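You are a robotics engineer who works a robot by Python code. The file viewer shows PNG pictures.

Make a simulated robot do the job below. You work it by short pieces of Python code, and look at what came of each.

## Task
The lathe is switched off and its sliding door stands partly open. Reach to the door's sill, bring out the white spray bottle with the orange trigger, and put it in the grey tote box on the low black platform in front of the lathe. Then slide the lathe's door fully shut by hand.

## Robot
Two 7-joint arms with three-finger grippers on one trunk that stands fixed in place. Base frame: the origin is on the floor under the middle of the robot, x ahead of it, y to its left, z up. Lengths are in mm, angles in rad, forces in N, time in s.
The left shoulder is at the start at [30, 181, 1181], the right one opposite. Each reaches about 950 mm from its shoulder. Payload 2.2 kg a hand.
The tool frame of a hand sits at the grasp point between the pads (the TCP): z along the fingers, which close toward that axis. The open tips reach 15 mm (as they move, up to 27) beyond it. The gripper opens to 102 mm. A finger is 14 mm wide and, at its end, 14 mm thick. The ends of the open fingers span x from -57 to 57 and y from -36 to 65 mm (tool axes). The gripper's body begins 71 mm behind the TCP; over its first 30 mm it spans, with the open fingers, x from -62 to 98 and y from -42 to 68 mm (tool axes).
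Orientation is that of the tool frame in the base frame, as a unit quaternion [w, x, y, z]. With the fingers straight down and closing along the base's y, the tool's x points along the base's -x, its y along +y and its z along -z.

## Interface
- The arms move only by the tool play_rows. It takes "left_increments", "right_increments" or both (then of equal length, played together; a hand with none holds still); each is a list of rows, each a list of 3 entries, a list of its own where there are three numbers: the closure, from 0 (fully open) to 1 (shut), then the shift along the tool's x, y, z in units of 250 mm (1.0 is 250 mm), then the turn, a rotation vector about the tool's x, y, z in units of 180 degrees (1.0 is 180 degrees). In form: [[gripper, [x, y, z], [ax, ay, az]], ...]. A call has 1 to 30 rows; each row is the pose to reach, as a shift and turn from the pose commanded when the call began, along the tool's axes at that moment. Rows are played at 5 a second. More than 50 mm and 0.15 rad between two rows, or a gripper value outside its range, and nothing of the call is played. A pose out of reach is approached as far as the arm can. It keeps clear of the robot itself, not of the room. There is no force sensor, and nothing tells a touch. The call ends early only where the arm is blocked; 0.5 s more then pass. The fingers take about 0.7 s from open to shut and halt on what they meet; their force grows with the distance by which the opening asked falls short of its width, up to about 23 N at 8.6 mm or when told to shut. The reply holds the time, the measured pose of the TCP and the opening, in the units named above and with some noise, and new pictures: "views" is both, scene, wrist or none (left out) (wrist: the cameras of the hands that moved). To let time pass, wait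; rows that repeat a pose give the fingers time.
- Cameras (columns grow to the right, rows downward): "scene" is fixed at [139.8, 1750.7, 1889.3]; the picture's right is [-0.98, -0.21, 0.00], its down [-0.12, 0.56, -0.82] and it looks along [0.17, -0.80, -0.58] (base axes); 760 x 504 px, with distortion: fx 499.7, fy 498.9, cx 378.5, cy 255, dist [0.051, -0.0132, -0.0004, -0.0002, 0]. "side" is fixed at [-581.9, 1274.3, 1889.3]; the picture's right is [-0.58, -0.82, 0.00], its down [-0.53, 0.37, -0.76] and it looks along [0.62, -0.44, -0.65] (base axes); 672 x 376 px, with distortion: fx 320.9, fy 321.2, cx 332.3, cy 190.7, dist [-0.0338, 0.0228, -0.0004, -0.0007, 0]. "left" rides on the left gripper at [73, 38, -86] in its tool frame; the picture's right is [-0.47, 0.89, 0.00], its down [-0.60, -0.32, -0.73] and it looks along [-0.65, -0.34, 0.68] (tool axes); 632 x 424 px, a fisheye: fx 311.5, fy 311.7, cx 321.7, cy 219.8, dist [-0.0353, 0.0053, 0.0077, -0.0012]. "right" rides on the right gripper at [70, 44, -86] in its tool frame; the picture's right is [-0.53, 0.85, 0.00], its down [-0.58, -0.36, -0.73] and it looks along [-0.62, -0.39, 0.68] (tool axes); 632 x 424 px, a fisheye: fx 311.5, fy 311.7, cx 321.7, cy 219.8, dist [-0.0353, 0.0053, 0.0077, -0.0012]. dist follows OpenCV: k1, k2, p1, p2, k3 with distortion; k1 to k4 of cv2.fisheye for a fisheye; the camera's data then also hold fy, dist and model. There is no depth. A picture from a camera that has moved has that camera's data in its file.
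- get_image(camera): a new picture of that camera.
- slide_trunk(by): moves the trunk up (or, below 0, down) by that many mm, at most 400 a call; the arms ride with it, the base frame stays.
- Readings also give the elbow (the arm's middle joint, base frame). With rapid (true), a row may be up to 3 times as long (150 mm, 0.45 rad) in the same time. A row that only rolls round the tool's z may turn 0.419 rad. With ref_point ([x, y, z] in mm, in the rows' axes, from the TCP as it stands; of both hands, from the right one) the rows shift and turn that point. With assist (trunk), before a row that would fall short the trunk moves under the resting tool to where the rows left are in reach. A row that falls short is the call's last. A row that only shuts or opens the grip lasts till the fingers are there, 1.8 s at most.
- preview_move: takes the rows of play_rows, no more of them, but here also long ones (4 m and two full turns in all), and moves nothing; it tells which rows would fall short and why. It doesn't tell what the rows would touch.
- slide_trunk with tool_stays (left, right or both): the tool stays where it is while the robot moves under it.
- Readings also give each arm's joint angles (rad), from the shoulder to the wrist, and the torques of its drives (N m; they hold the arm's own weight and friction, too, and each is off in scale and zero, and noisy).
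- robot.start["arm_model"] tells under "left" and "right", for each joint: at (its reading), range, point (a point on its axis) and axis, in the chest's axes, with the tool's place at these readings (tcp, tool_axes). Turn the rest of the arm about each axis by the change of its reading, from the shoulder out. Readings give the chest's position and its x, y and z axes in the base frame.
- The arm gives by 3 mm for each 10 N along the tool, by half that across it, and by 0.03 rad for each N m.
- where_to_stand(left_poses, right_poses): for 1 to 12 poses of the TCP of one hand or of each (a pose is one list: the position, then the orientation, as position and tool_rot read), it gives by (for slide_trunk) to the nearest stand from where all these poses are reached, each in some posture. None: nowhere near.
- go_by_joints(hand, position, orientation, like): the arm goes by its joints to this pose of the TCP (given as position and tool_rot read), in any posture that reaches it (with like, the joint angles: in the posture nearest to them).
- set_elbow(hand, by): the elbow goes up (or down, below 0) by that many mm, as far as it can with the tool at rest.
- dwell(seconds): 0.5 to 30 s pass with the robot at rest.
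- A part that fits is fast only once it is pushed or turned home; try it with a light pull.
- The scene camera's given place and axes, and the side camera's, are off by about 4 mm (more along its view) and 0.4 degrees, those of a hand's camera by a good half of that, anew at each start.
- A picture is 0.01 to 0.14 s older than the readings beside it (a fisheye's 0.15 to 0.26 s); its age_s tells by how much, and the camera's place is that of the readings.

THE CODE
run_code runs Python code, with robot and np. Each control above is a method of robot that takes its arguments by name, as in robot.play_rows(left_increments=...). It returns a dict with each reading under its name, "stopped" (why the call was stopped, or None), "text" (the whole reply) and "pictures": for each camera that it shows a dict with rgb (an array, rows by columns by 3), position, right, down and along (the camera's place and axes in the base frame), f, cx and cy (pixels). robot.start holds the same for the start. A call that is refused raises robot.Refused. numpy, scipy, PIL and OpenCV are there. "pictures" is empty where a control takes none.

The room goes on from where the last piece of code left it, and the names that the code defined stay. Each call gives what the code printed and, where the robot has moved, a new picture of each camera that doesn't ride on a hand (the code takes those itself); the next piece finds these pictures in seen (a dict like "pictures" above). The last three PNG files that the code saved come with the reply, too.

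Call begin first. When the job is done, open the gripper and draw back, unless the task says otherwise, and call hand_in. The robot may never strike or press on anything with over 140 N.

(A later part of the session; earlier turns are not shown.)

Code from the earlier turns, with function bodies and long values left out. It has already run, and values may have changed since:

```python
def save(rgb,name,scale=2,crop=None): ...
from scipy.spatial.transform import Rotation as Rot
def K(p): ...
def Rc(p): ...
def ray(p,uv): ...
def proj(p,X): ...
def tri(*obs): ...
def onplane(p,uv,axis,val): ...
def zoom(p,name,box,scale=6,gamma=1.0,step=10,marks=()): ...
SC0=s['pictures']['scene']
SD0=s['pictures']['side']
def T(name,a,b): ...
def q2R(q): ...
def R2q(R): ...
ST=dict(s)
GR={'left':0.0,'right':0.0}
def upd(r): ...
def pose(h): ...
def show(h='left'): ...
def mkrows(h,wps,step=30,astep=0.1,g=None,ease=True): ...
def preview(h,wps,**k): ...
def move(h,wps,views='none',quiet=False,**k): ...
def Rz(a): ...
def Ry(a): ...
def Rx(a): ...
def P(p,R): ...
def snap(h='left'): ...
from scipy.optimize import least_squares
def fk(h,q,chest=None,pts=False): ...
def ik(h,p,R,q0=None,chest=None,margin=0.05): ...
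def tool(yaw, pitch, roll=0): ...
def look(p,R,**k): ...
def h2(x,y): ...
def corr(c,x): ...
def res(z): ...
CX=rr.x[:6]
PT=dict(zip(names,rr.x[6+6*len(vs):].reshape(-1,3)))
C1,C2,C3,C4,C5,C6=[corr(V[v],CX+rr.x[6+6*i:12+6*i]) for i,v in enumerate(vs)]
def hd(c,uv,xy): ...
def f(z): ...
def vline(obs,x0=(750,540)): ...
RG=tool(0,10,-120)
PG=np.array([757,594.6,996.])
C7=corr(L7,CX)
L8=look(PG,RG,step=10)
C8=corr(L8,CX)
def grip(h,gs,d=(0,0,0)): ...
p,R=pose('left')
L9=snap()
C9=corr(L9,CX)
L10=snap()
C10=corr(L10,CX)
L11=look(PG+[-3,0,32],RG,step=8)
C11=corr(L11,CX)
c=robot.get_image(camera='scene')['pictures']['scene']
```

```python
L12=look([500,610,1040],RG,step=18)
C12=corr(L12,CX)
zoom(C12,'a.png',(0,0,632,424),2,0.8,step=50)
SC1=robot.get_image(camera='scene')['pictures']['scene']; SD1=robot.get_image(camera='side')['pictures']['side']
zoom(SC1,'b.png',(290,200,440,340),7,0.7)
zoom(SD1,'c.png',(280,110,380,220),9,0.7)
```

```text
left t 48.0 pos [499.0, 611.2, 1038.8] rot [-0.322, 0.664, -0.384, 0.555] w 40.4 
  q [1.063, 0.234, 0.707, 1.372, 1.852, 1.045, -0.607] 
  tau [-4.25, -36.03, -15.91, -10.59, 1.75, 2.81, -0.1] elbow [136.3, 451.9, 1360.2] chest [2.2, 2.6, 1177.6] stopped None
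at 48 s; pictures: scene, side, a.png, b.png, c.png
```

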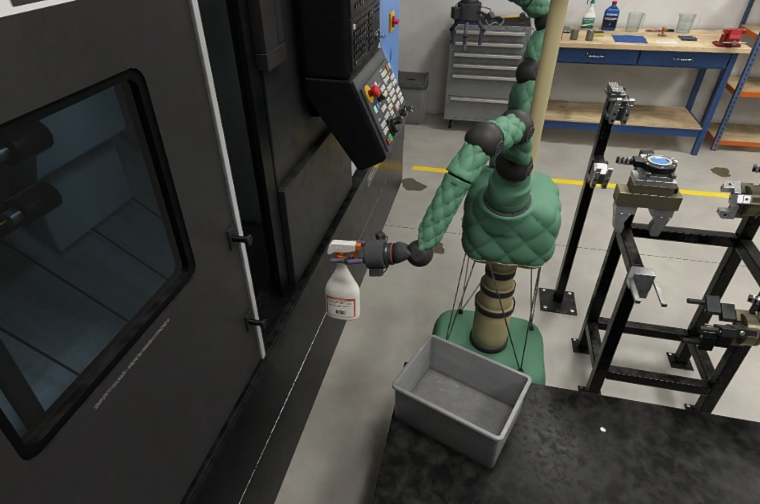

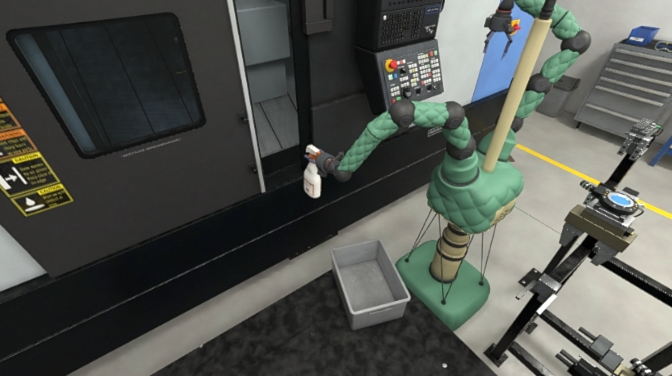

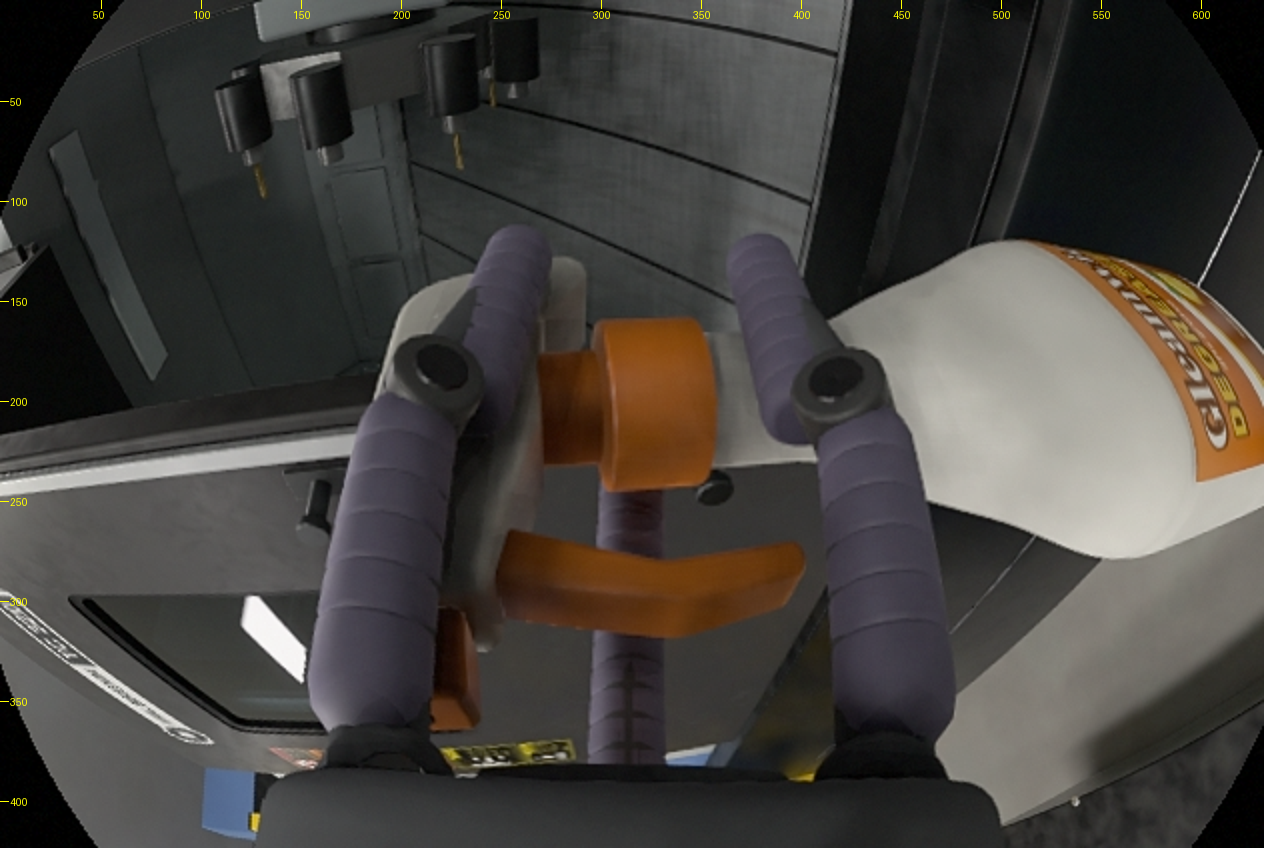

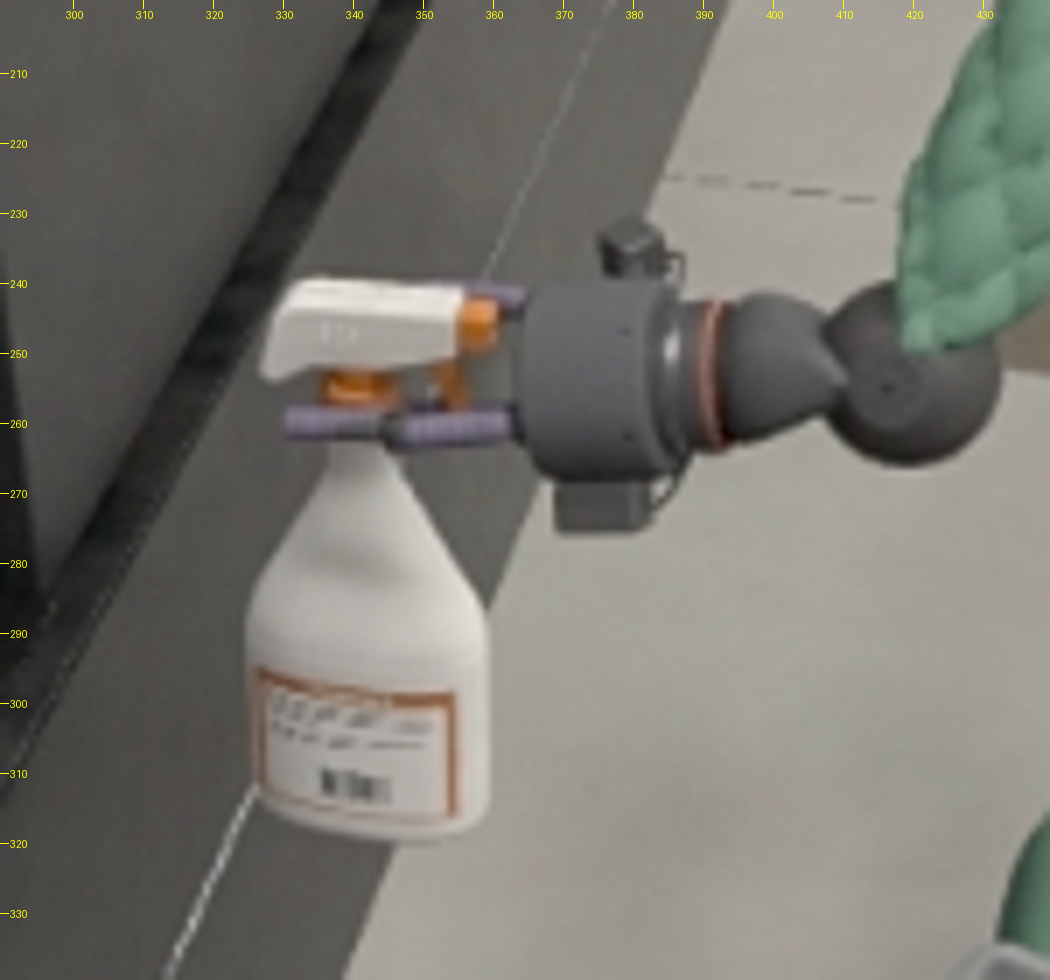

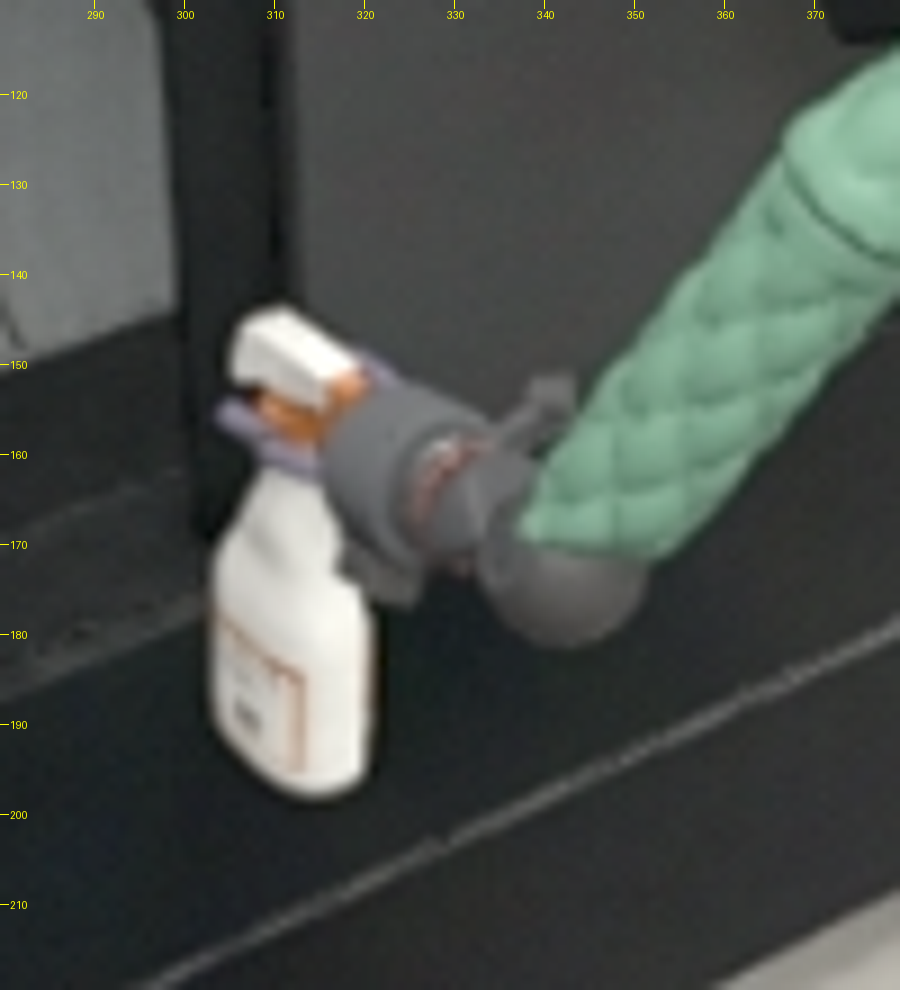

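```python
p,R=pose('left'); W12=p-228.5*R[:,2]
KN=[(PT['noz'],(278.5,244.8),(293.5,136.5)),(PT['trig'],(275.5,262),(293,145.5)),([763,600,992],(261.5,255),(288.5,140)),
 ([720.6,619.9,856],(278.5,294),(291.3,164.7)),([719.2,620.8,790.7],(280.3,309.5),(292.2,174.8)),
 (PT['knobL'],(264,323),(254.5,170.5)),(PT['knobU'],(249.5,238.5),(245.5,119.5)),([695.2,814,775],(262.5,358.3),(263,192.3)),
 (W12,(419.3,253),(342,172.3)),([351.2,396,1613.6],(410.5,26.5),(379.5,18.5))]
TIE={'A':((432,335.3),(378,239.3)),'B':((393.3,383.3),(331.3,249.8)),'C':((498.5,437.5),(353,312.5)),'D':((529.5,378.3),(409,297.5)),'Ain':((430,368),(376,258.7)),'Cb':((492,467.5),(353,329.8)),'spot':((602.5,429),(444.3,365.3))}
def fitfixed(KN):
    tn=list(TIE)
    def f(z):
        a=corr(SC0,z[:6]); b=corr(SD0,z[6:12]); X=z[12:].reshape(-1,3)
        out=[z[:3]/[4,4,8],z[3:6]/0.007,z[6:9]/[4,4,8],z[9:12]/0.007]
        for Xk,u1,u2 in KN:
            if u1 is not None: out.append((proj(a,Xk)-u1)/0.7)
            if u2 is not None: out.append((proj(b,Xk)-u2)/0.7)
        for n,Xk in zip(tn,X): out+= [(proj(a,Xk)-TIE[n][0])/1.0,(proj(b,Xk)-TIE[n][1])/1.0]
        return np.concatenate(out)
    z0=np.r_[np.zeros(12),np.ravel([tri((SC0,TIE[n][0]),(SD0,TIE[n][1]))[0] for n in tn])]
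    r=least_squares(f,z0,loss='soft_l1',x_scale='jac')
    print('rms',np.sqrt(np.mean(r.fun**2)),r.x[:3],np.degrees(r.x[3:6]),r.x[6:9],np.degrees(r.x[9:12]))
    sd=np.sqrt(np.diag(np.linalg.inv(r.jac.T@r.jac)))[12:].reshape(-1,3)
    TP=dict(zip(tn,r.x[12:].reshape(-1,3)))
    for n,s_ in zip(tn,sd): print(n,TP[n].round(0),s_.round(1))
    return r.x[:6],r.x[6:12],TP
XS,XD,TP=fitfixed(KN)
SCc,SDc=corr(SC0,XS),corr(SD0,XD)
# bottle pose in hand
lab=tri((C7,h2(1095,298)),(C8,h2(1208,470)),(C4,h2(957,146)),(C3,h2(923,75))); print('label -y corner',lab)
BP=[([720.6,619.9,856],[(SCc,(354,299)),(SDc,(313,184.3))]),([719.2,620.8,790.7],[(SCc,(354.3,316.2)),(SDc,(313,195.2))]),
    (lab[0],[(C12,h2(1198,482))])]
def onbottle(c,uv,yv): return onplane(c,uv,1,yv)
BP.append((onbottle(C8,h2(800,543),593),[(C12,h2(800,546))]))
BP.append((onbottle(C8,h2(510,538),593),[(C12,h2(511,531))]))
BP.append((onbottle(C8,h2(463,617),592),[(C12,h2(461,609))]))
BP.append((onbottle(C8,h2(575,262),588),[(C12,h2(578,260))]))
BP.append((onbottle(C8,h2(695,319),588),[(C12,h2(698,321))]))
P8,R8=L8['pose']; P12,R12=L12['pose']; c0=np.array([763,600,992.])
def f(z):
    Rb=Rot.from_rotvec(z[3:]).as_matrix(); out=[]
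    for X,obs in BP:
        Xn=Rb@(np.array(X)-c0)+z[:3]
        for c,uv in obs: out.append((proj(c,Xn)-uv)/(1.0 if c is C12 else 0.6))
    return np.concatenate(out)
r=least_squares(f,np.r_[c0+P12-P8,0,0,0],x_scale='jac'); print(r.x[:3],np.degrees(r.x[3:]),r.fun.round(1))
RB=Rot.from_rotvec(r.x[3:]).as_matrix()
RTB=R12.T@RB; PTB=R12.T@(r.x[:3]-P12)
print('collar in tool',PTB,'collar rel world',r.x[:3]-P12)
```

```text
rms 0.9245314434523308 [-0.242  6.731  2.181] [-0.254 -0.375  0.028] [ 1.684  1.848 10.712] [-0.008  0.098  0.129]
A [237. 378. 537.] [ 4.6 11.6 13. ]
B [339. 621. 522.] [ 4.8  9.2 12.7]
C [-17. 754. 517.] [ 3.3  7.7 11.9]
D [-116.  497.  523.] [ 3.6 10.4 13. ]
Ain [236. 374. 356.] [ 5.  12.6 15.6]
Cb [-18. 745. 343.] [ 3.6  8.6 14.6]
spot [-392.  512.  343.] [ 5.  11.8 16.6]
label -y corner (array([711.407, 582.903, 874.691]), [1.1, 0.6, 0.5, 0.8])
[ 503.935  616.043 1035.639] [ 3.158 -0.073  0.07 ] [-0.5 -0.2 -0.1 -0.   0.2 -0.4 -0.2 -0.4  0.5  0.9  0.1 -0.9 -0.3  0.1
  0.6  0.1 -0.2  0.2 -0.4 -0.1]
collar in tool [-5.309 -0.464  5.423] collar rel world [ 4.935  4.843 -3.161]
at 48 s; pictures: none, as the robot has not moved
```

```python
def T2(name,a,b):
    X,e=tri((SCc,a),(SDc,b)); print(name,X.round(0),e); return X
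T2('fixture grey',(641,272),(1310/2.4,680/2.4))
T2('fixture prong',(637,301),(1240/2.4,713/2.4))
T2('fixture prong2',(665,305),(1290/2.4,750/2.4))
T2('blue lens',(660,161),(1487/2.4,480/2.4))
T2('panel lower front corner',(385,157),(925/2.4,270/2.4))
T2('panel lower back corner',(360,169),(897/2.4,273/2.4))
RU=RB.T@R12
for dz in (-100,-200):
  for yaw in (-19,-5,10):
    q=ST['left_joint angles']
    for z in (800,572):
        q,e,ea=ik('left',[150,545,z],Rz(yaw)@RU,q0=q,chest=[2,1,1179+dz]); pts=fk('left',q,chest=[2,1,1179+dz],pts=True)[2]
        print(dz,yaw,z,q,round(e,1),round(ea,3),'elbow',pts[3].round(0),'wrist',pts[5].round(0))
```

```text
fixture grey [-477.  130.  764.] [3.5, 3.5]
fixture prong [-441.  273.  745.] [0.5, 0.5]
fixture prong2 [-526.  274.  747.] [3.1, 3.1]
blue lens [-485.  -97. 1101.] [0.5, 0.5]
panel lower front corner [ 454.  211. 1164.] [6.5, 6.5]
panel lower back corner [ 546.  202. 1112.] [1.6, 1.6]
-100 -19 800 [ 1.754  0.492  0.752  1.301  1.048  1.57  -0.803] 0.0 0.0 elbow [ -22.  502. 1165.] wrist [-62. 620. 841.]
-100 -19 572 [ 1.731  1.288  0.5    0.755  1.067  1.559 -0.796] 0.0 0.0 elbow [-27. 501. 937.] wrist [-62. 620. 613.]
-100 -5 800 [ 1.8    0.403  0.846  1.411  1.25   1.507 -0.883] 0.0 0.0 elbow [ -31.  488. 1176.] wrist [-74. 567. 841.]
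-100 -5 572 [ 1.768  1.195  0.628  0.86   1.28   1.487 -0.901] 0.0 0.0 elbow [-38. 494. 951.] wrist [-74. 567. 613.]
-100 10 800 [ 1.826  0.313  0.956  1.52   1.495  1.477 -0.986] 0.0 0.0 elbow [ -34.  473. 1184.] wrist [-72. 508. 841.]
-100 10 572 [ 1.786  1.119  0.758  0.949  1.536  1.462 -1.024] 0.0 0.0 elbow [-42. 485. 958.] wrist [-72. 508. 613.]
-200 -19 800 [ 1.767  0.227  0.738  1.474  1.04   1.63  -0.715] 0.0 0.0 elbow [ -14.  469. 1150.] wrist [-62. 620. 841.]
-200 -19 572 [ 1.74   0.899  0.667  1.027  1.06   1.54  -0.841] 0.0 0.0 elbow [-27. 517. 943.] wrist [-62. 620. 613.]
-200 -5 800 [ 1.817  0.132  0.808  1.606  1.231  1.553 -0.778] 0.0 0.0 elbow [ -20.  452. 1164.] wrist [-74. 567. 841.]
-200 -5 572 [ 1.78   0.823  0.764  1.134  1.272  1.481 -0.939] 0.0 0.0 elbow [-38. 508. 953.] wrist [-74. 567. 613.]
-200 10 800 [ 1.849  0.033  0.886  1.748  1.464  1.497 -0.866] 0.0 0.0 elbow [ -20.  434. 1176.] wrist [-72. 508. 841.]
-200 10 572 [ 1.802  0.756  0.87   1.235  1.525  1.465 -1.059] 0.0 0.0 elbow [-42. 497. 959.] wrist [-72. 508. 613.]
at 48 s; pictures: none, as the robot has not moved
```

```python
RT=Rz(-15)@RU
move('left',[([330,610,1040],Rz(-8)@RU),([155,545,1000],RT)],step=22)
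upd(robot.slide_trunk(by=-200)); show(); show('right')
L13=snap(); C13=corr(L13,CX)
zoom(C13,'a.png',(0,0,632,424),2,0.8,step=50,marks=list(TP.values()))
```

```text
left t 52.3 pos [156.2, 543.1, 1001.1] rot [-0.226, 0.619, -0.454, 0.6] w 40.4 
  q [1.775, 0.173, 0.768, 1.529, 1.098, 1.604, -0.731] 
  tau [0.59, -28.06, -11.81, -4.97, 1.29, 2.92, -0.09] elbow [-11.5, 459.9, 1356.9] chest [0.8, 1.2, 1178.9] stopped None
left t 55.3 pos [155.2, 541.1, 801.1] rot [-0.226, 0.619, -0.454, 0.6] w 40.4 
  q [1.773, 0.175, 0.775, 1.522, 1.1, 1.602, -0.733] 
  tau [0.85, -28.35, -12.16, -5.07, 1.14, 2.93, -0.11] elbow [-15.7, 463.2, 1158.5] chest [-0.2, 2.4, 979.6] stopped None
right t 55.3 pos [246.2, -231.4, 1252.0] rot [-0.001, 0.001, 1.0, 0.0] w 100.0 
  q [-0.517, -0.166, -0.284, 1.789, -0.328, 1.962, 0.415] 
  tau [-2.09, 2.2, -5.16, -6.81, 0.1, -0.14, -0.13] elbow [-38.9, -343.6, 1316.9] chest [-0.2, 2.4, 979.6] stopped None
at 55 s; pictures: scene, side, a.png
```

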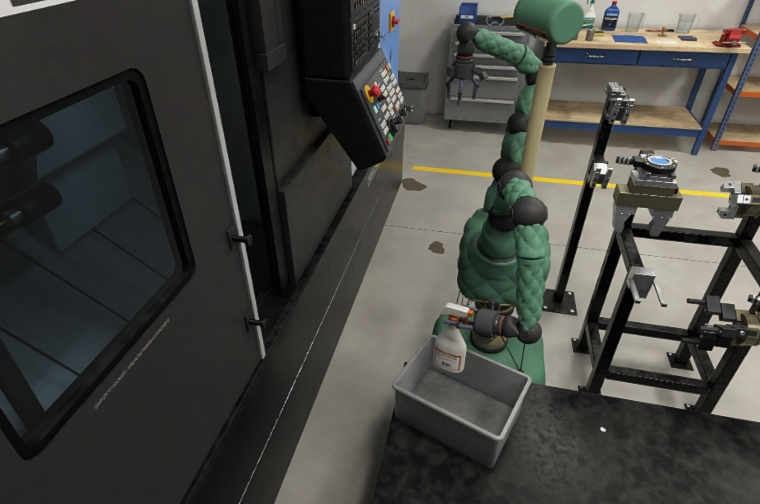

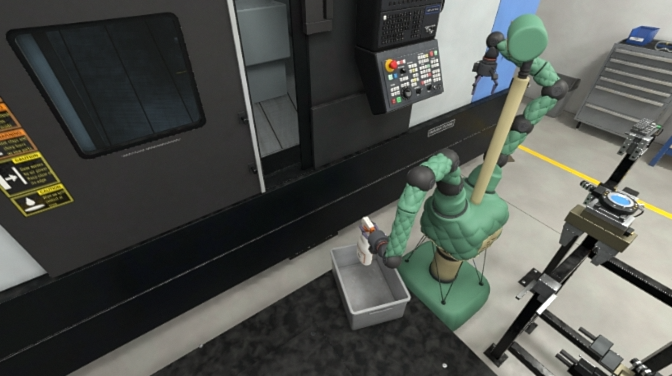

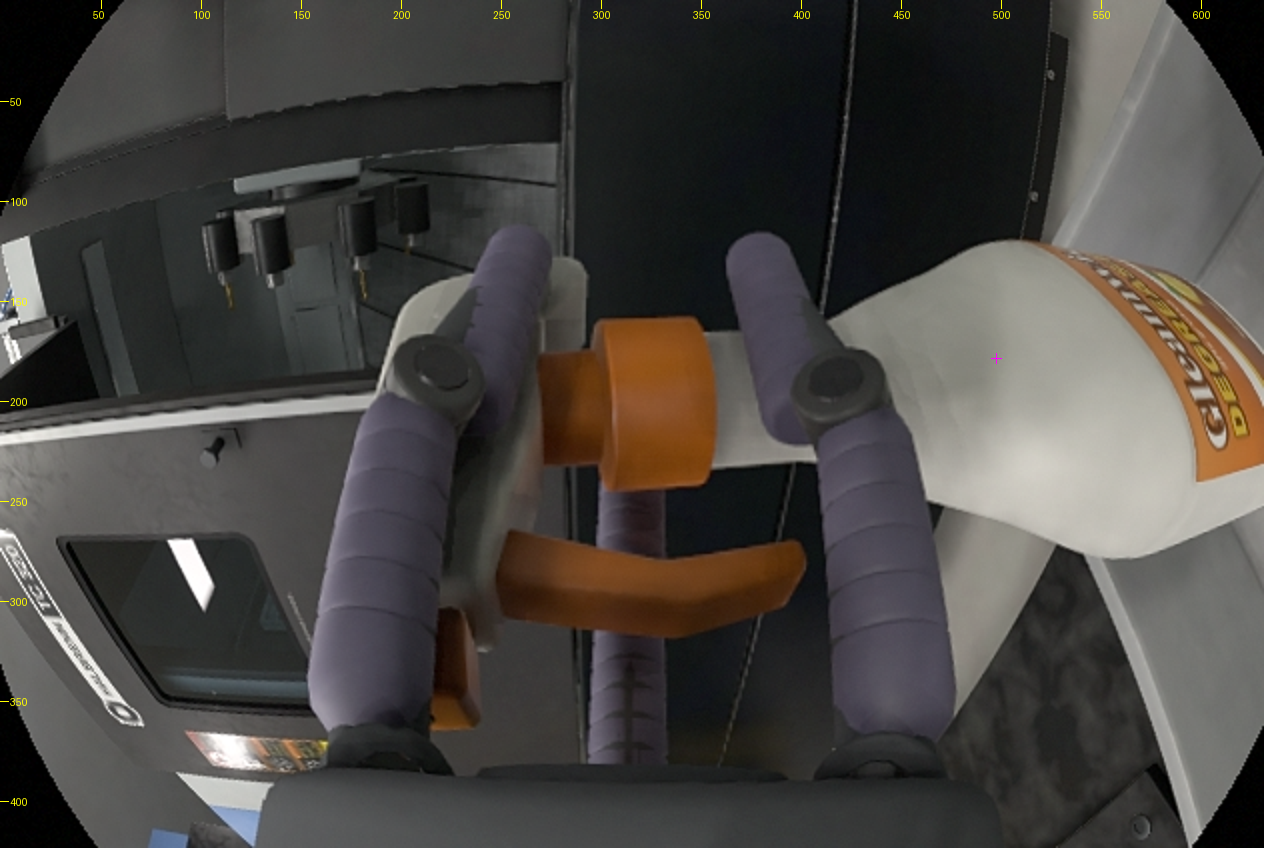

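```python
L14=look([145,545,660],RT,step=15)
C14=corr(L14,CX)
def bpt(X,pz=None):
    p,R=pose('left') if pz is None else pz
    return p+R@(PTB+RTB@(np.array(X,float)-c0))
def fixed():
    a=robot.get_image(camera='scene')['pictures']['scene']; b=robot.get_image(camera='side')['pictures']['side']
    return corr(a,XS),corr(b,XD)
SC2,SD2=fixed()
p,R=pose('left')
mk=[bpt([720.6,619.9,856]),bpt([719.2,620.8,790.7]),bpt(PT['noz']),p-228.5*R[:,2]]
print([proj(SC2,m) for m in mk],[proj(SD2,m) for m in mk])
zoom(SC2,'b.png',(385,310,555,475),6,0.8,marks=mk)
zoom(SD2,'c.png',(320,220,430,340),8,0.8,marks=mk)
zoom(C14,'a.png',(0,0,632,424),2,0.8,step=50,marks=list(TP.values()))
```

```text
left t 58.2 pos [146.0, 546.7, 660.9] rot [-0.226, 0.619, -0.454, 0.6] w 40.4 
  q [1.772, 0.576, 0.784, 1.232, 1.1, 1.545, -0.843] 
  tau [0.92, -32.01, -10.33, -3.15, 0.76, 3.15, -0.05] elbow [-30.3, 502.7, 1031.5] chest [-0.3, 2.6, 979.6] stopped None
[array([459.658, 385.443]), array([458.34, 398.23]), array([471.549, 346.497]), array([524.785, 363.871])] [array([363.761, 273.347]), array([362.921, 281.13 ]), array([371.578, 252.238]), array([389.438, 281.092])]
at 58 s; pictures: scene, side, b.png, c.png, a.png
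```

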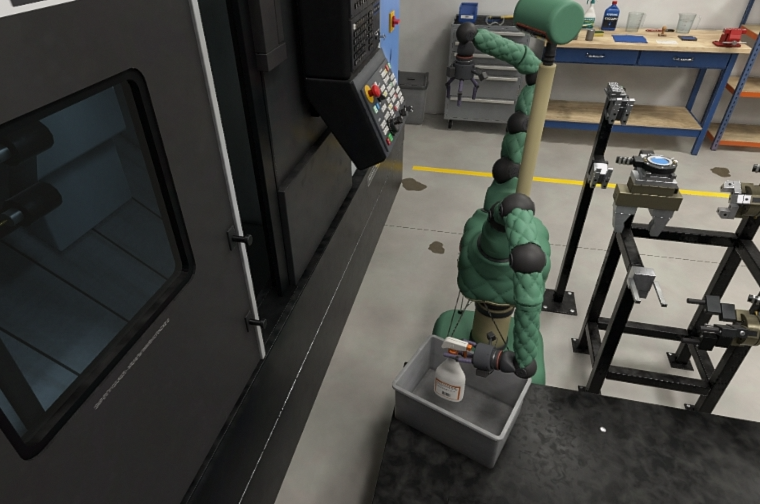

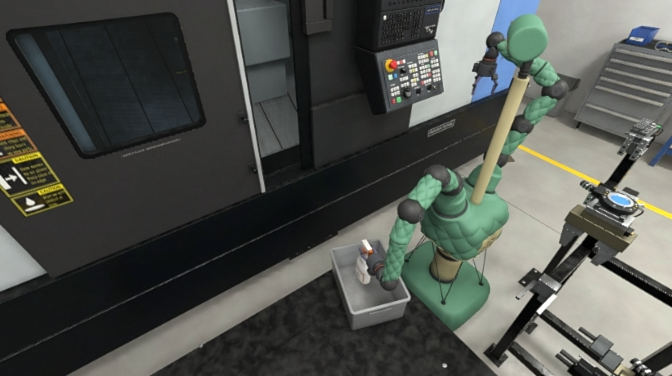

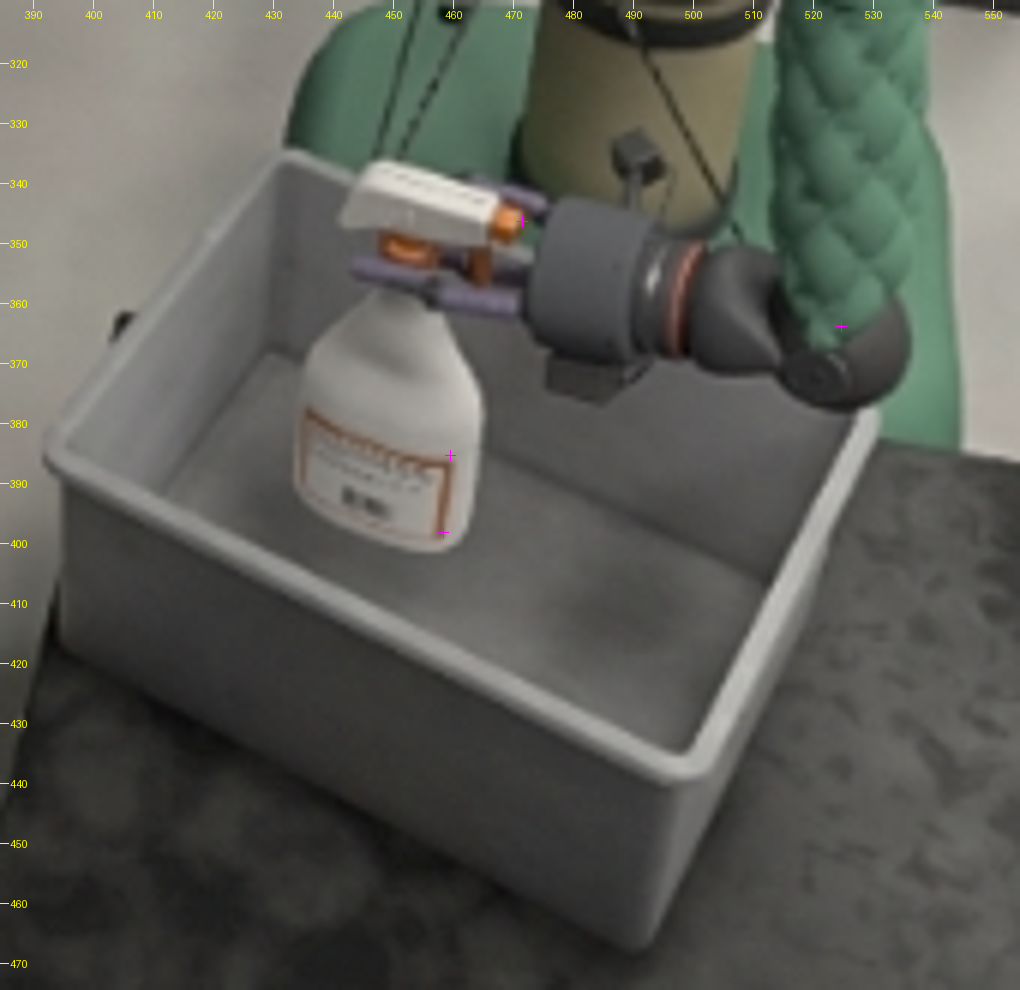

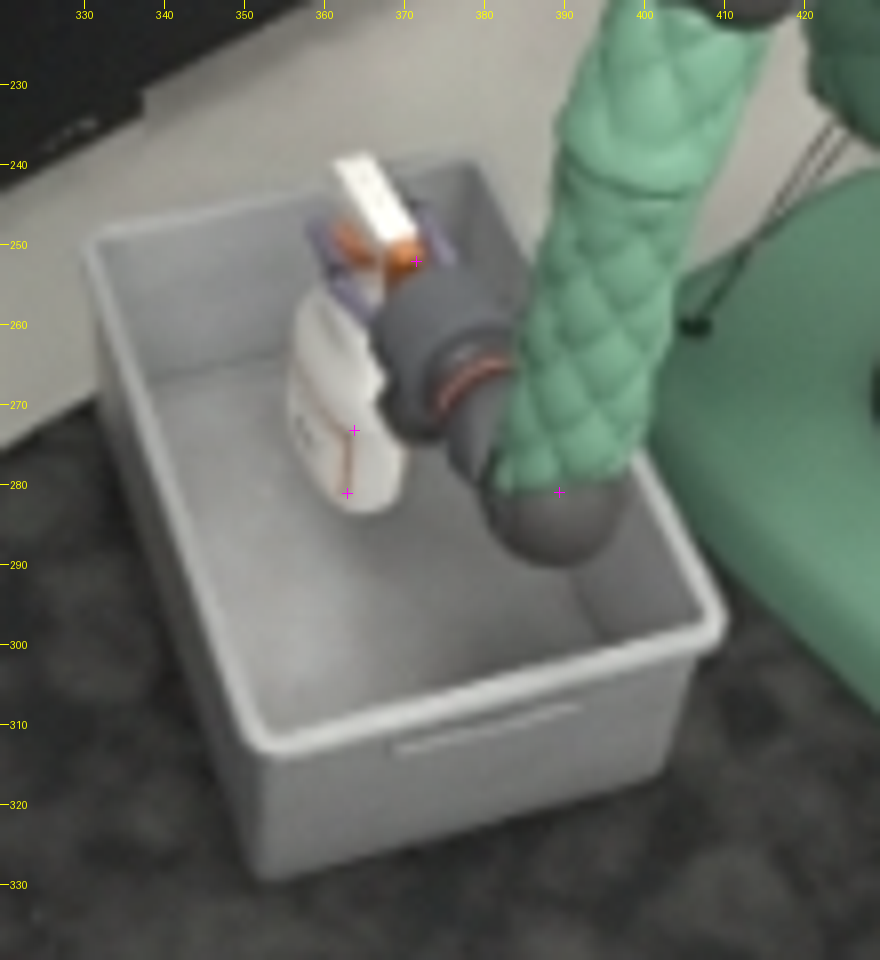

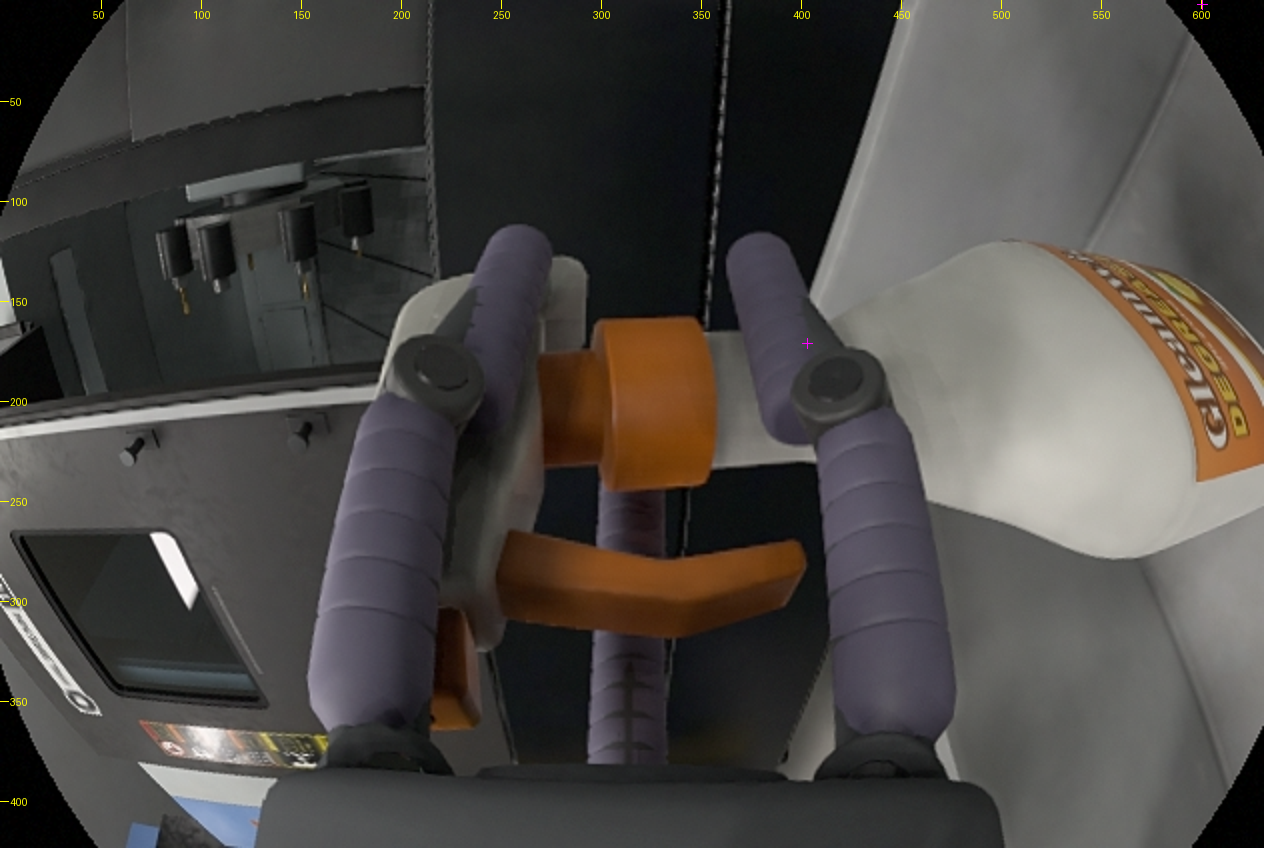

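```python
move('left',[([145,545,600],RT)],step=12)
def rel(h,d,n=1,g=None):
    p,R=pose(h); g=GR[h] if g is None else g
    dt=R.T@np.array(d,float)/250
    rows=[[float(g),[float(x) for x in dt*(i+1)/n],[0,0,0]] for i in range(n)]
    return upd(robot.play_rows(**{h+'_increments':rows}))
def wrench(h='left',tau0=None):
    q=np.array(ST[h+'_joint angles']); J=np.zeros((6,7)); p0,R0_=fk(h,q)
    for i in range(7):
        dq=q.copy(); dq[i]+=1e-4; p1,R1=fk(h,dq)
        J[:3,i]=(p1-p0)/1e-4/1000; J[3:,i]=Rot.from_matrix(R1@R0_.T).as_rotvec()/1e-4
    dt=np.array(ST[h+'_joint torques'])-tau0
    w=np.array([1,0.6,1,1,3,3,3.])
    return -np.linalg.lstsq((J[:3].T)*w[:,None],dt*w,rcond=None)[0]
rel('left',[0,0,-3]); tau0=np.array(ST['left_joint torques']); show()
for i in range(14):
    rel('left',[0,0,-3]); F=wrench('left',tau0)
    print(ST['left_position'],ST['left_joint torques'],F.round(1))
    if F[2]>3.0: break
```

```text
left t 60.1 pos [145.3, 544.7, 599.6] rot [-0.226, 0.619, -0.454, 0.6] w 40.4 
  q [1.765, 0.764, 0.757, 1.094, 1.105, 1.532, -0.862] 
  tau [1.47, -32.09, -9.93, -3.04, 0.57, 3.08, -0.07] elbow [-33.5, 511.9, 974.1] chest [-0.3, 2.6, 979.6] stopped None
left t 60.6 pos [145.1, 545.7, 596.0] rot [-0.226, 0.619, -0.454, 0.6] w 40.4 
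  q [1.765, 0.775, 0.754, 1.086, 1.107, 1.532, -0.86] 
  tau [1.09, -32.3, -9.73, -2.94, 0.8, 3.06, -0.04] elbow [-30.5, 510.4, 970.5] chest [-0.3, 2.7, 979.6] stopped None
[145.1, 545.3, 592.0] [1.25, -32.03, -9.6, -2.96, 0.71, 3.0, -0.1] [0.4 0.2 0.3]
[145.4, 545.0, 589.4] [1.13, -32.29, -9.73, -3.16, 0.79, 3.12, -0.03] [ 0.1 -0.  -0.2]
[145.1, 544.1, 585.7] [0.67, -31.9, -9.63, -3.01, 0.74, 3.14, -0.02] [-0.7  0.3 -0.1]
[145.6, 544.6, 583.0] [1.0, -32.41, -9.49, -2.89, 0.69, 3.06, -0.09] [-0.   0.4  0. ]
[144.8, 545.1, 579.7] [1.2, -32.37, -9.59, -3.08, 0.76, 3.09, -0.04] [ 0.3  0.1 -0.1]
[143.1, 545.3, 576.3] [1.03, -32.2, -9.58, -2.99, 0.65, 3.1, -0.02] [ 0.2  0.5 -0.1]
[145.9, 545.1, 573.6] [1.53, -32.06, -9.75, -3.02, 0.57, 3.01, -0.03] [1.2 0.4 0.1]
[144.3, 545.3, 574.1] [1.97, -28.05, -8.85, -3.83, 0.65, 0.86, -0.09] [ 0.8 -1.1  9.9]
at 66 s; pictures: scene, side
```

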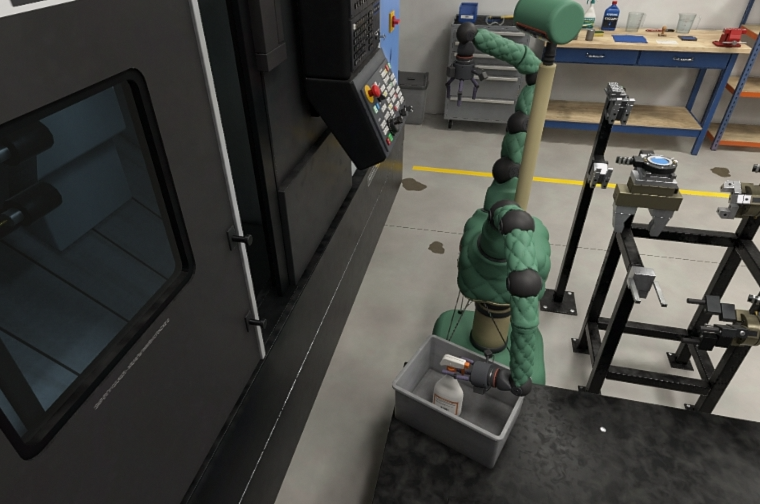

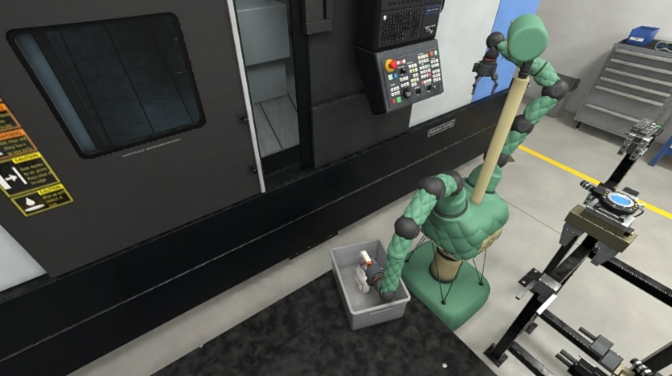

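```python
grip('left',[0.68,0.62,0.57,0.52,0.46,0.38,0.28,0.15,0.0])
upd(robot.dwell(seconds=1.0)); show()
L15=snap(); C15=corr(L15,CX); SC2,SD2=fixed()
zoom(SC2,'b.png',(385,310,555,475),6,0.8)
zoom(C15,'a.png',(0,0,632,424),2,0.8,step=50)
```

```text
left t 69.7 pos [145.2, 544.8, 570.5] rot [-0.228, 0.617, -0.456, 0.6] w 99.9 
  q [1.763, 0.859, 0.735, 1.023, 1.108, 1.532, -0.867] 
  tau [1.09, -29.77, -8.14, -2.28, 0.23, 1.44, 0.03] elbow [-31.4, 508.7, 947.6] chest [1.2, 0.6, 978.6] stopped None
left t 70.7 pos [145.3, 544.7, 570.5] rot [-0.227, 0.617, -0.455, 0.6] w 99.9 
  q [1.763, 0.859, 0.735, 1.025, 1.108, 1.532, -0.866] 
  tau [1.47, -29.06, -8.16, -2.8, 0.35, 1.52, -0.02] elbow [-31.4, 508.7, 947.6] chest [1.2, 0.6, 978.6] stopped None
at 71 s; pictures: scene, side, b.png, a.png
```

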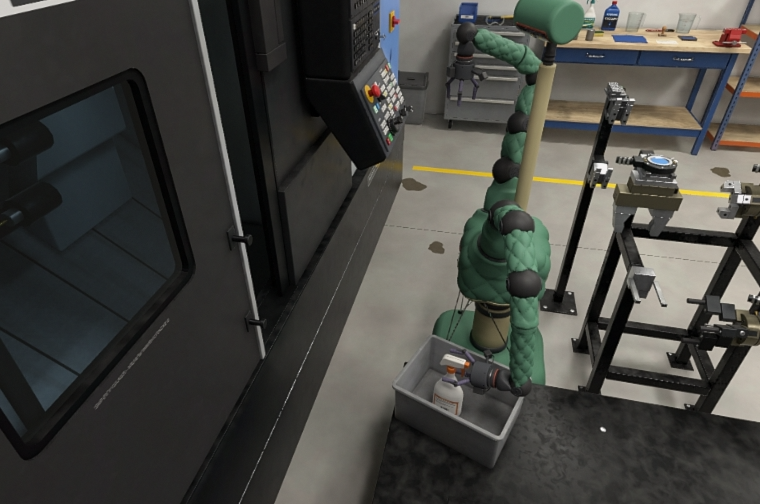

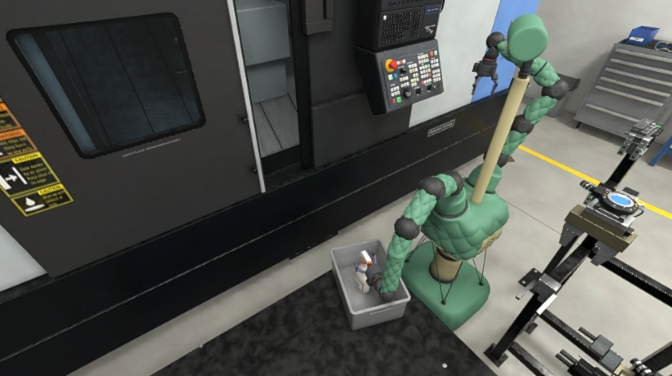

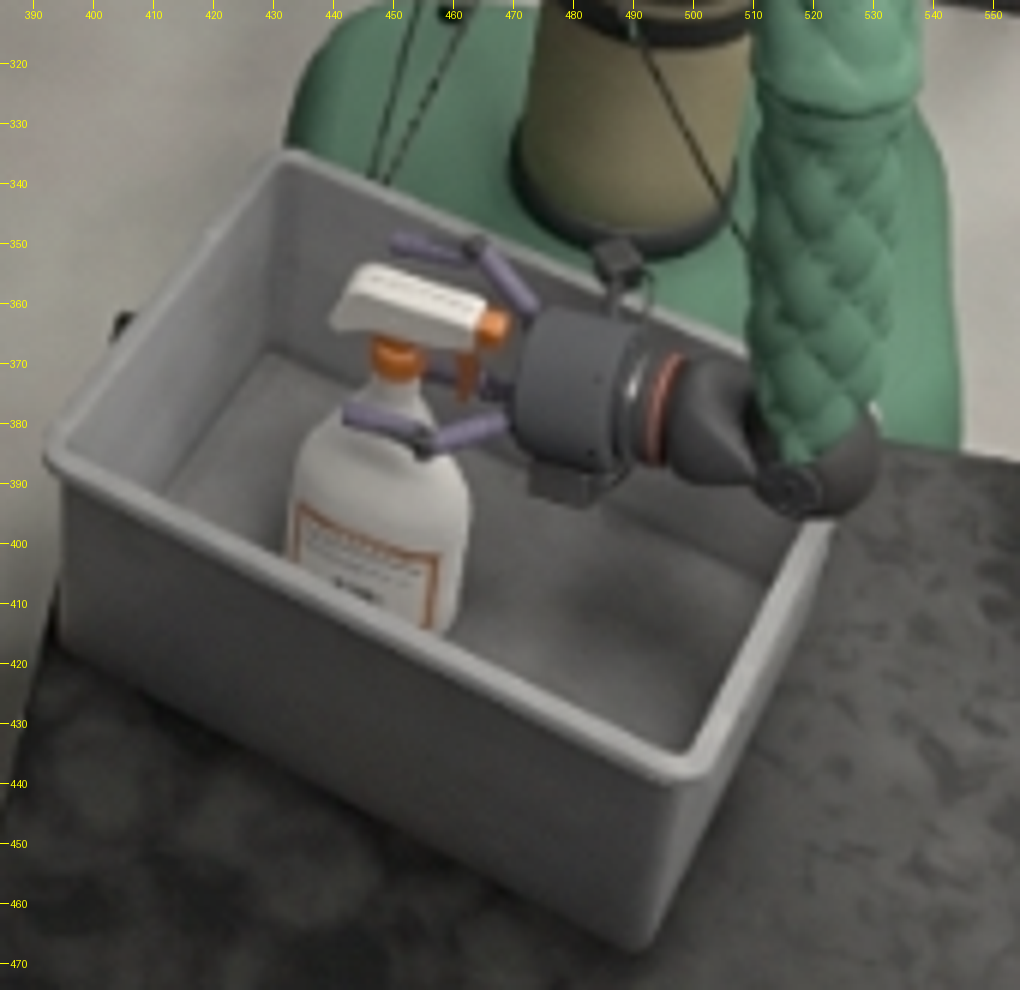

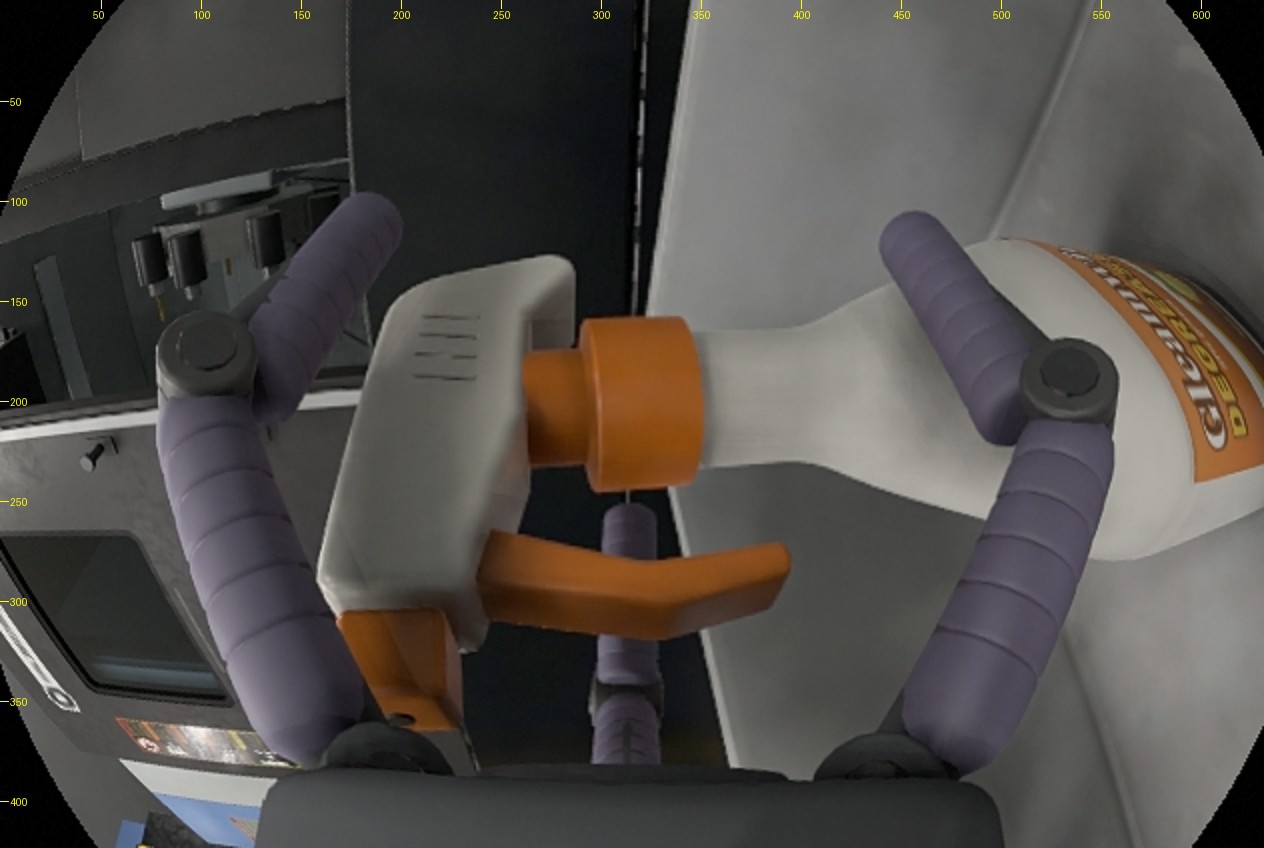

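```python
p,R=pose('left')
move('left',[(p-45*R[:,2]+[0,-1,4],None),(p-95*R[:,2]+[0,-2,15],None)],step=10)
p2,R=pose('left')
move('left',[(p2+[0,0,60],None),(p2+[0,0,260],None)],step=25)
SC2,SD2=fixed()
zoom(SC2,'b.png',(385,310,555,475),6,0.8)
# door push postures
for yaw in (20,30,40,48,55):
  for pit in (0,):
    for tp in ([660,870,952],[650,880,952]):
        q,e,ea=ik('left',tp,tool(yaw,pit,-120),q0=[0.9,1.2,0.1,0.3,1.5,0.3,0]); print(yaw,pit,tp,q,round(e,1),round(ea,3))
```

```text
left t 73.6 pos [54.8, 568.3, 603.4] rot [-0.227, 0.617, -0.455, 0.6] w 99.9 
  q [1.915, 0.862, 0.661, 0.977, 0.981, 1.663, -0.808] 
  tau [2.61, -30.17, -9.26, -4.02, 0.42, 1.56, -0.02] elbow [-81.6, 504.4, 963.0] chest [0.9, 0.6, 978.5] stopped None
left t 76.4 pos [55.9, 567.8, 862.9] rot [-0.226, 0.618, -0.455, 0.6] w 99.9 
  q [1.977, 0.185, 0.66, 1.445, 0.962, 1.817, -0.653] 
  tau [2.21, -26.31, -11.36, -5.81, 0.69, 1.5, -0.02] elbow [-51.9, 448.9, 1182.6] chest [1.0, 0.5, 978.5] stopped None
20 0 [660, 870, 952] [ 0.943  1.324 -0.2    0.31   1.587  0.575  0.259] 10.7 0.033
20 0 [650, 880, 952] [ 0.96   1.321 -0.2    0.31   1.586  0.586  0.264] 12.5 0.04
30 0 [660, 870, 952] [0.904 1.17  0.108 0.175 1.726 0.405 0.122] 0.0 0.0
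30 0 [650, 880, 952] [0.923 1.208 0.024 0.217 1.713 0.424 0.138] 0.0 0.0
40 0 [660, 870, 952] [ 0.85   1.028  0.374  0.085  2.225  0.225 -0.376] 0.0 0.0
40 0 [650, 880, 952] [ 0.87   1.041  0.35   0.085  2.142  0.235 -0.289] 0.0 0.0
48 0 [660, 870, 952] [ 0.822  1.024  0.385  0.085  2.812  0.174 -0.96 ] 2.5 0.044
48 0 [650, 880, 952] [ 0.837  1.023  0.382  0.085  2.812  0.175 -0.956] 1.7 0.029
55 0 [660, 870, 952] [ 0.767  1.048  0.374  0.085  0.627 -0.271  1.232] 0.0 0.0
55 0 [650, 880, 952] [ 0.787  1.045  0.371  0.085  0.58  -0.255  1.282] 0.0 0.0
at 76 s; pictures: scene, side, b.png
```

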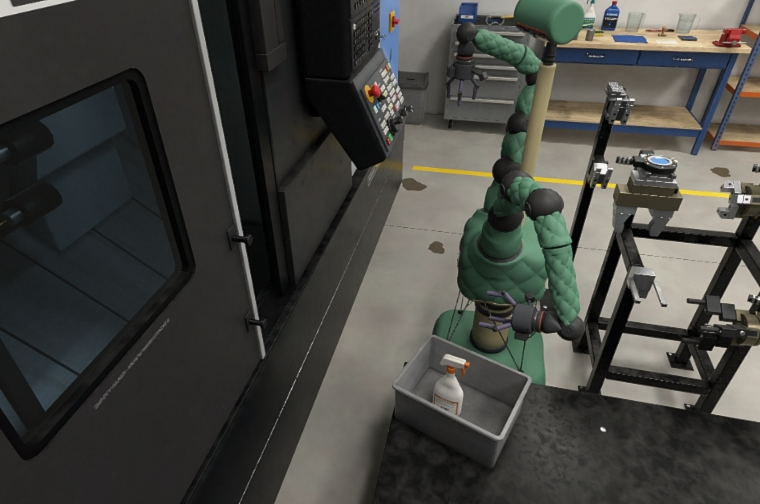

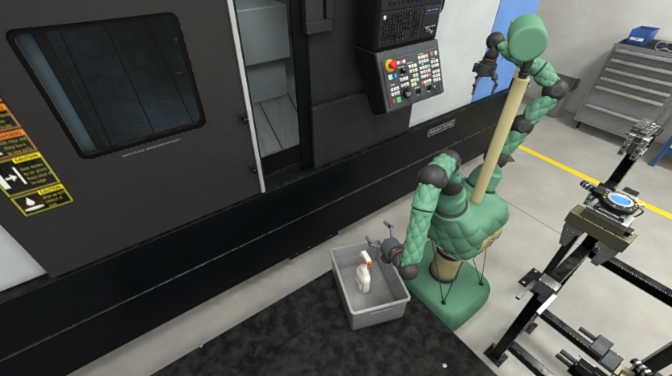

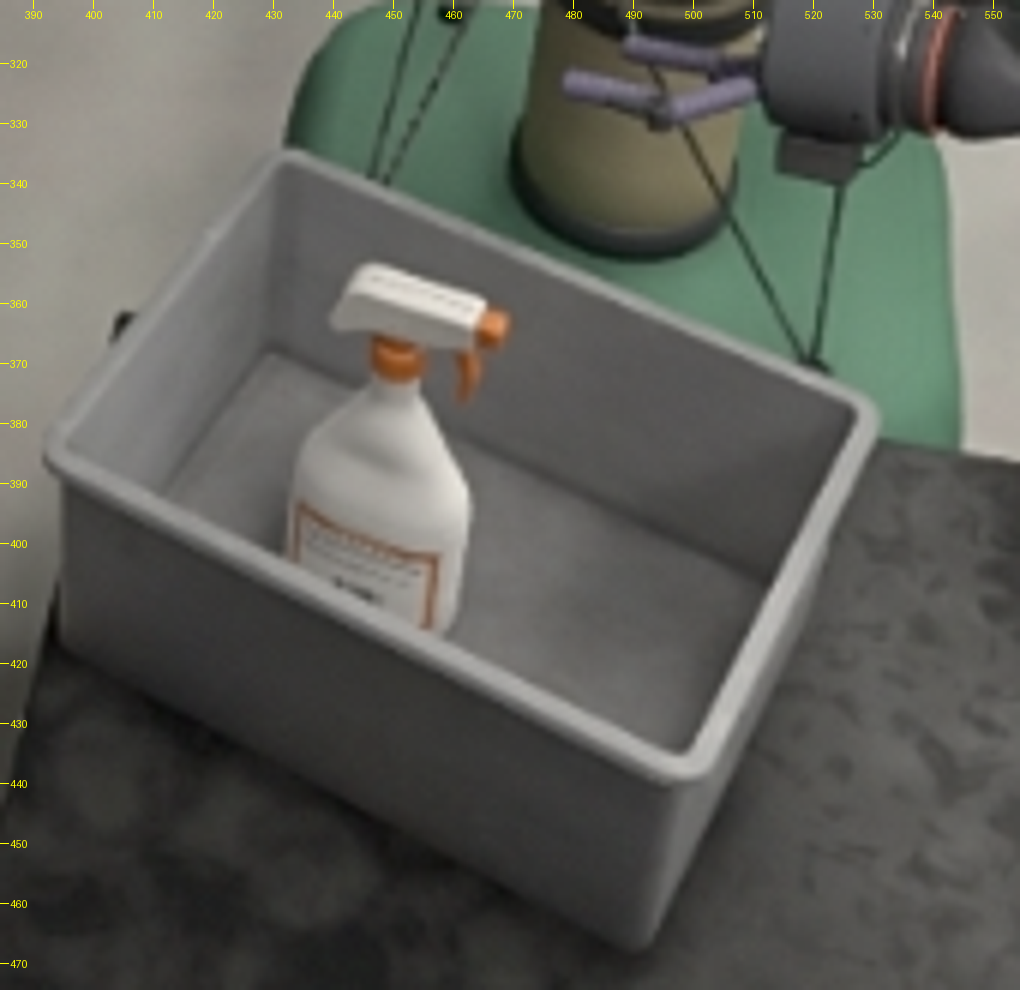

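```python
RK=tool(24,0,-120); zk=RK[:,2]
for yaw in (18,21,24,27):
    q,e,ea=ik('left',[655,851,952],tool(yaw,0,-120),q0=[0.9,1.2,0.1,0.3,1.5,0.3,0]); print(yaw,q,round(e,1),round(ea,3))
wps=[([300,660,950],tool(5,5,-120)),([540,790,952],RK)]
preview('left',wps+[([655,851,952],RK)],step=35)
move('left',wps,step=30)
upd(robot.dwell(seconds=0.5))
L16=snap(); C16=corr(L16,CX)
zoom(C16,'a.png',(0,0,632,424),2,0.6,step=50,marks=[PT['knobL'],PT['strip_r'],PT['strip_l']])
```

```text
18 [ 0.951  1.324 -0.2    0.31   1.562  0.646  0.28 ] 0.9 0.003
21 [0.938 1.114 0.105 0.28  1.681 0.59  0.144] 0.0 0.0
24 [0.924 1.024 0.263 0.229 1.749 0.531 0.075] 0.0 0.0
27 [0.909 0.976 0.391 0.137 1.781 0.467 0.051] 0.0 0.0
20 rows: every row is in reach
left t 81.7 pos [537.5, 792.3, 954.6] rot [-0.474, 0.672, -0.217, 0.526] w 99.9 
  q [1.028, 0.408, 0.496, 1.08, 2.234, 0.833, -0.55] 
  tau [-3.21, -35.69, -14.87, -10.38, 0.74, 1.42, 0.02] elbow [156.5, 464.7, 1151.1] chest [0.8, 1.5, 979.4] stopped None
at 82 s; pictures: scene, side, a.png
```

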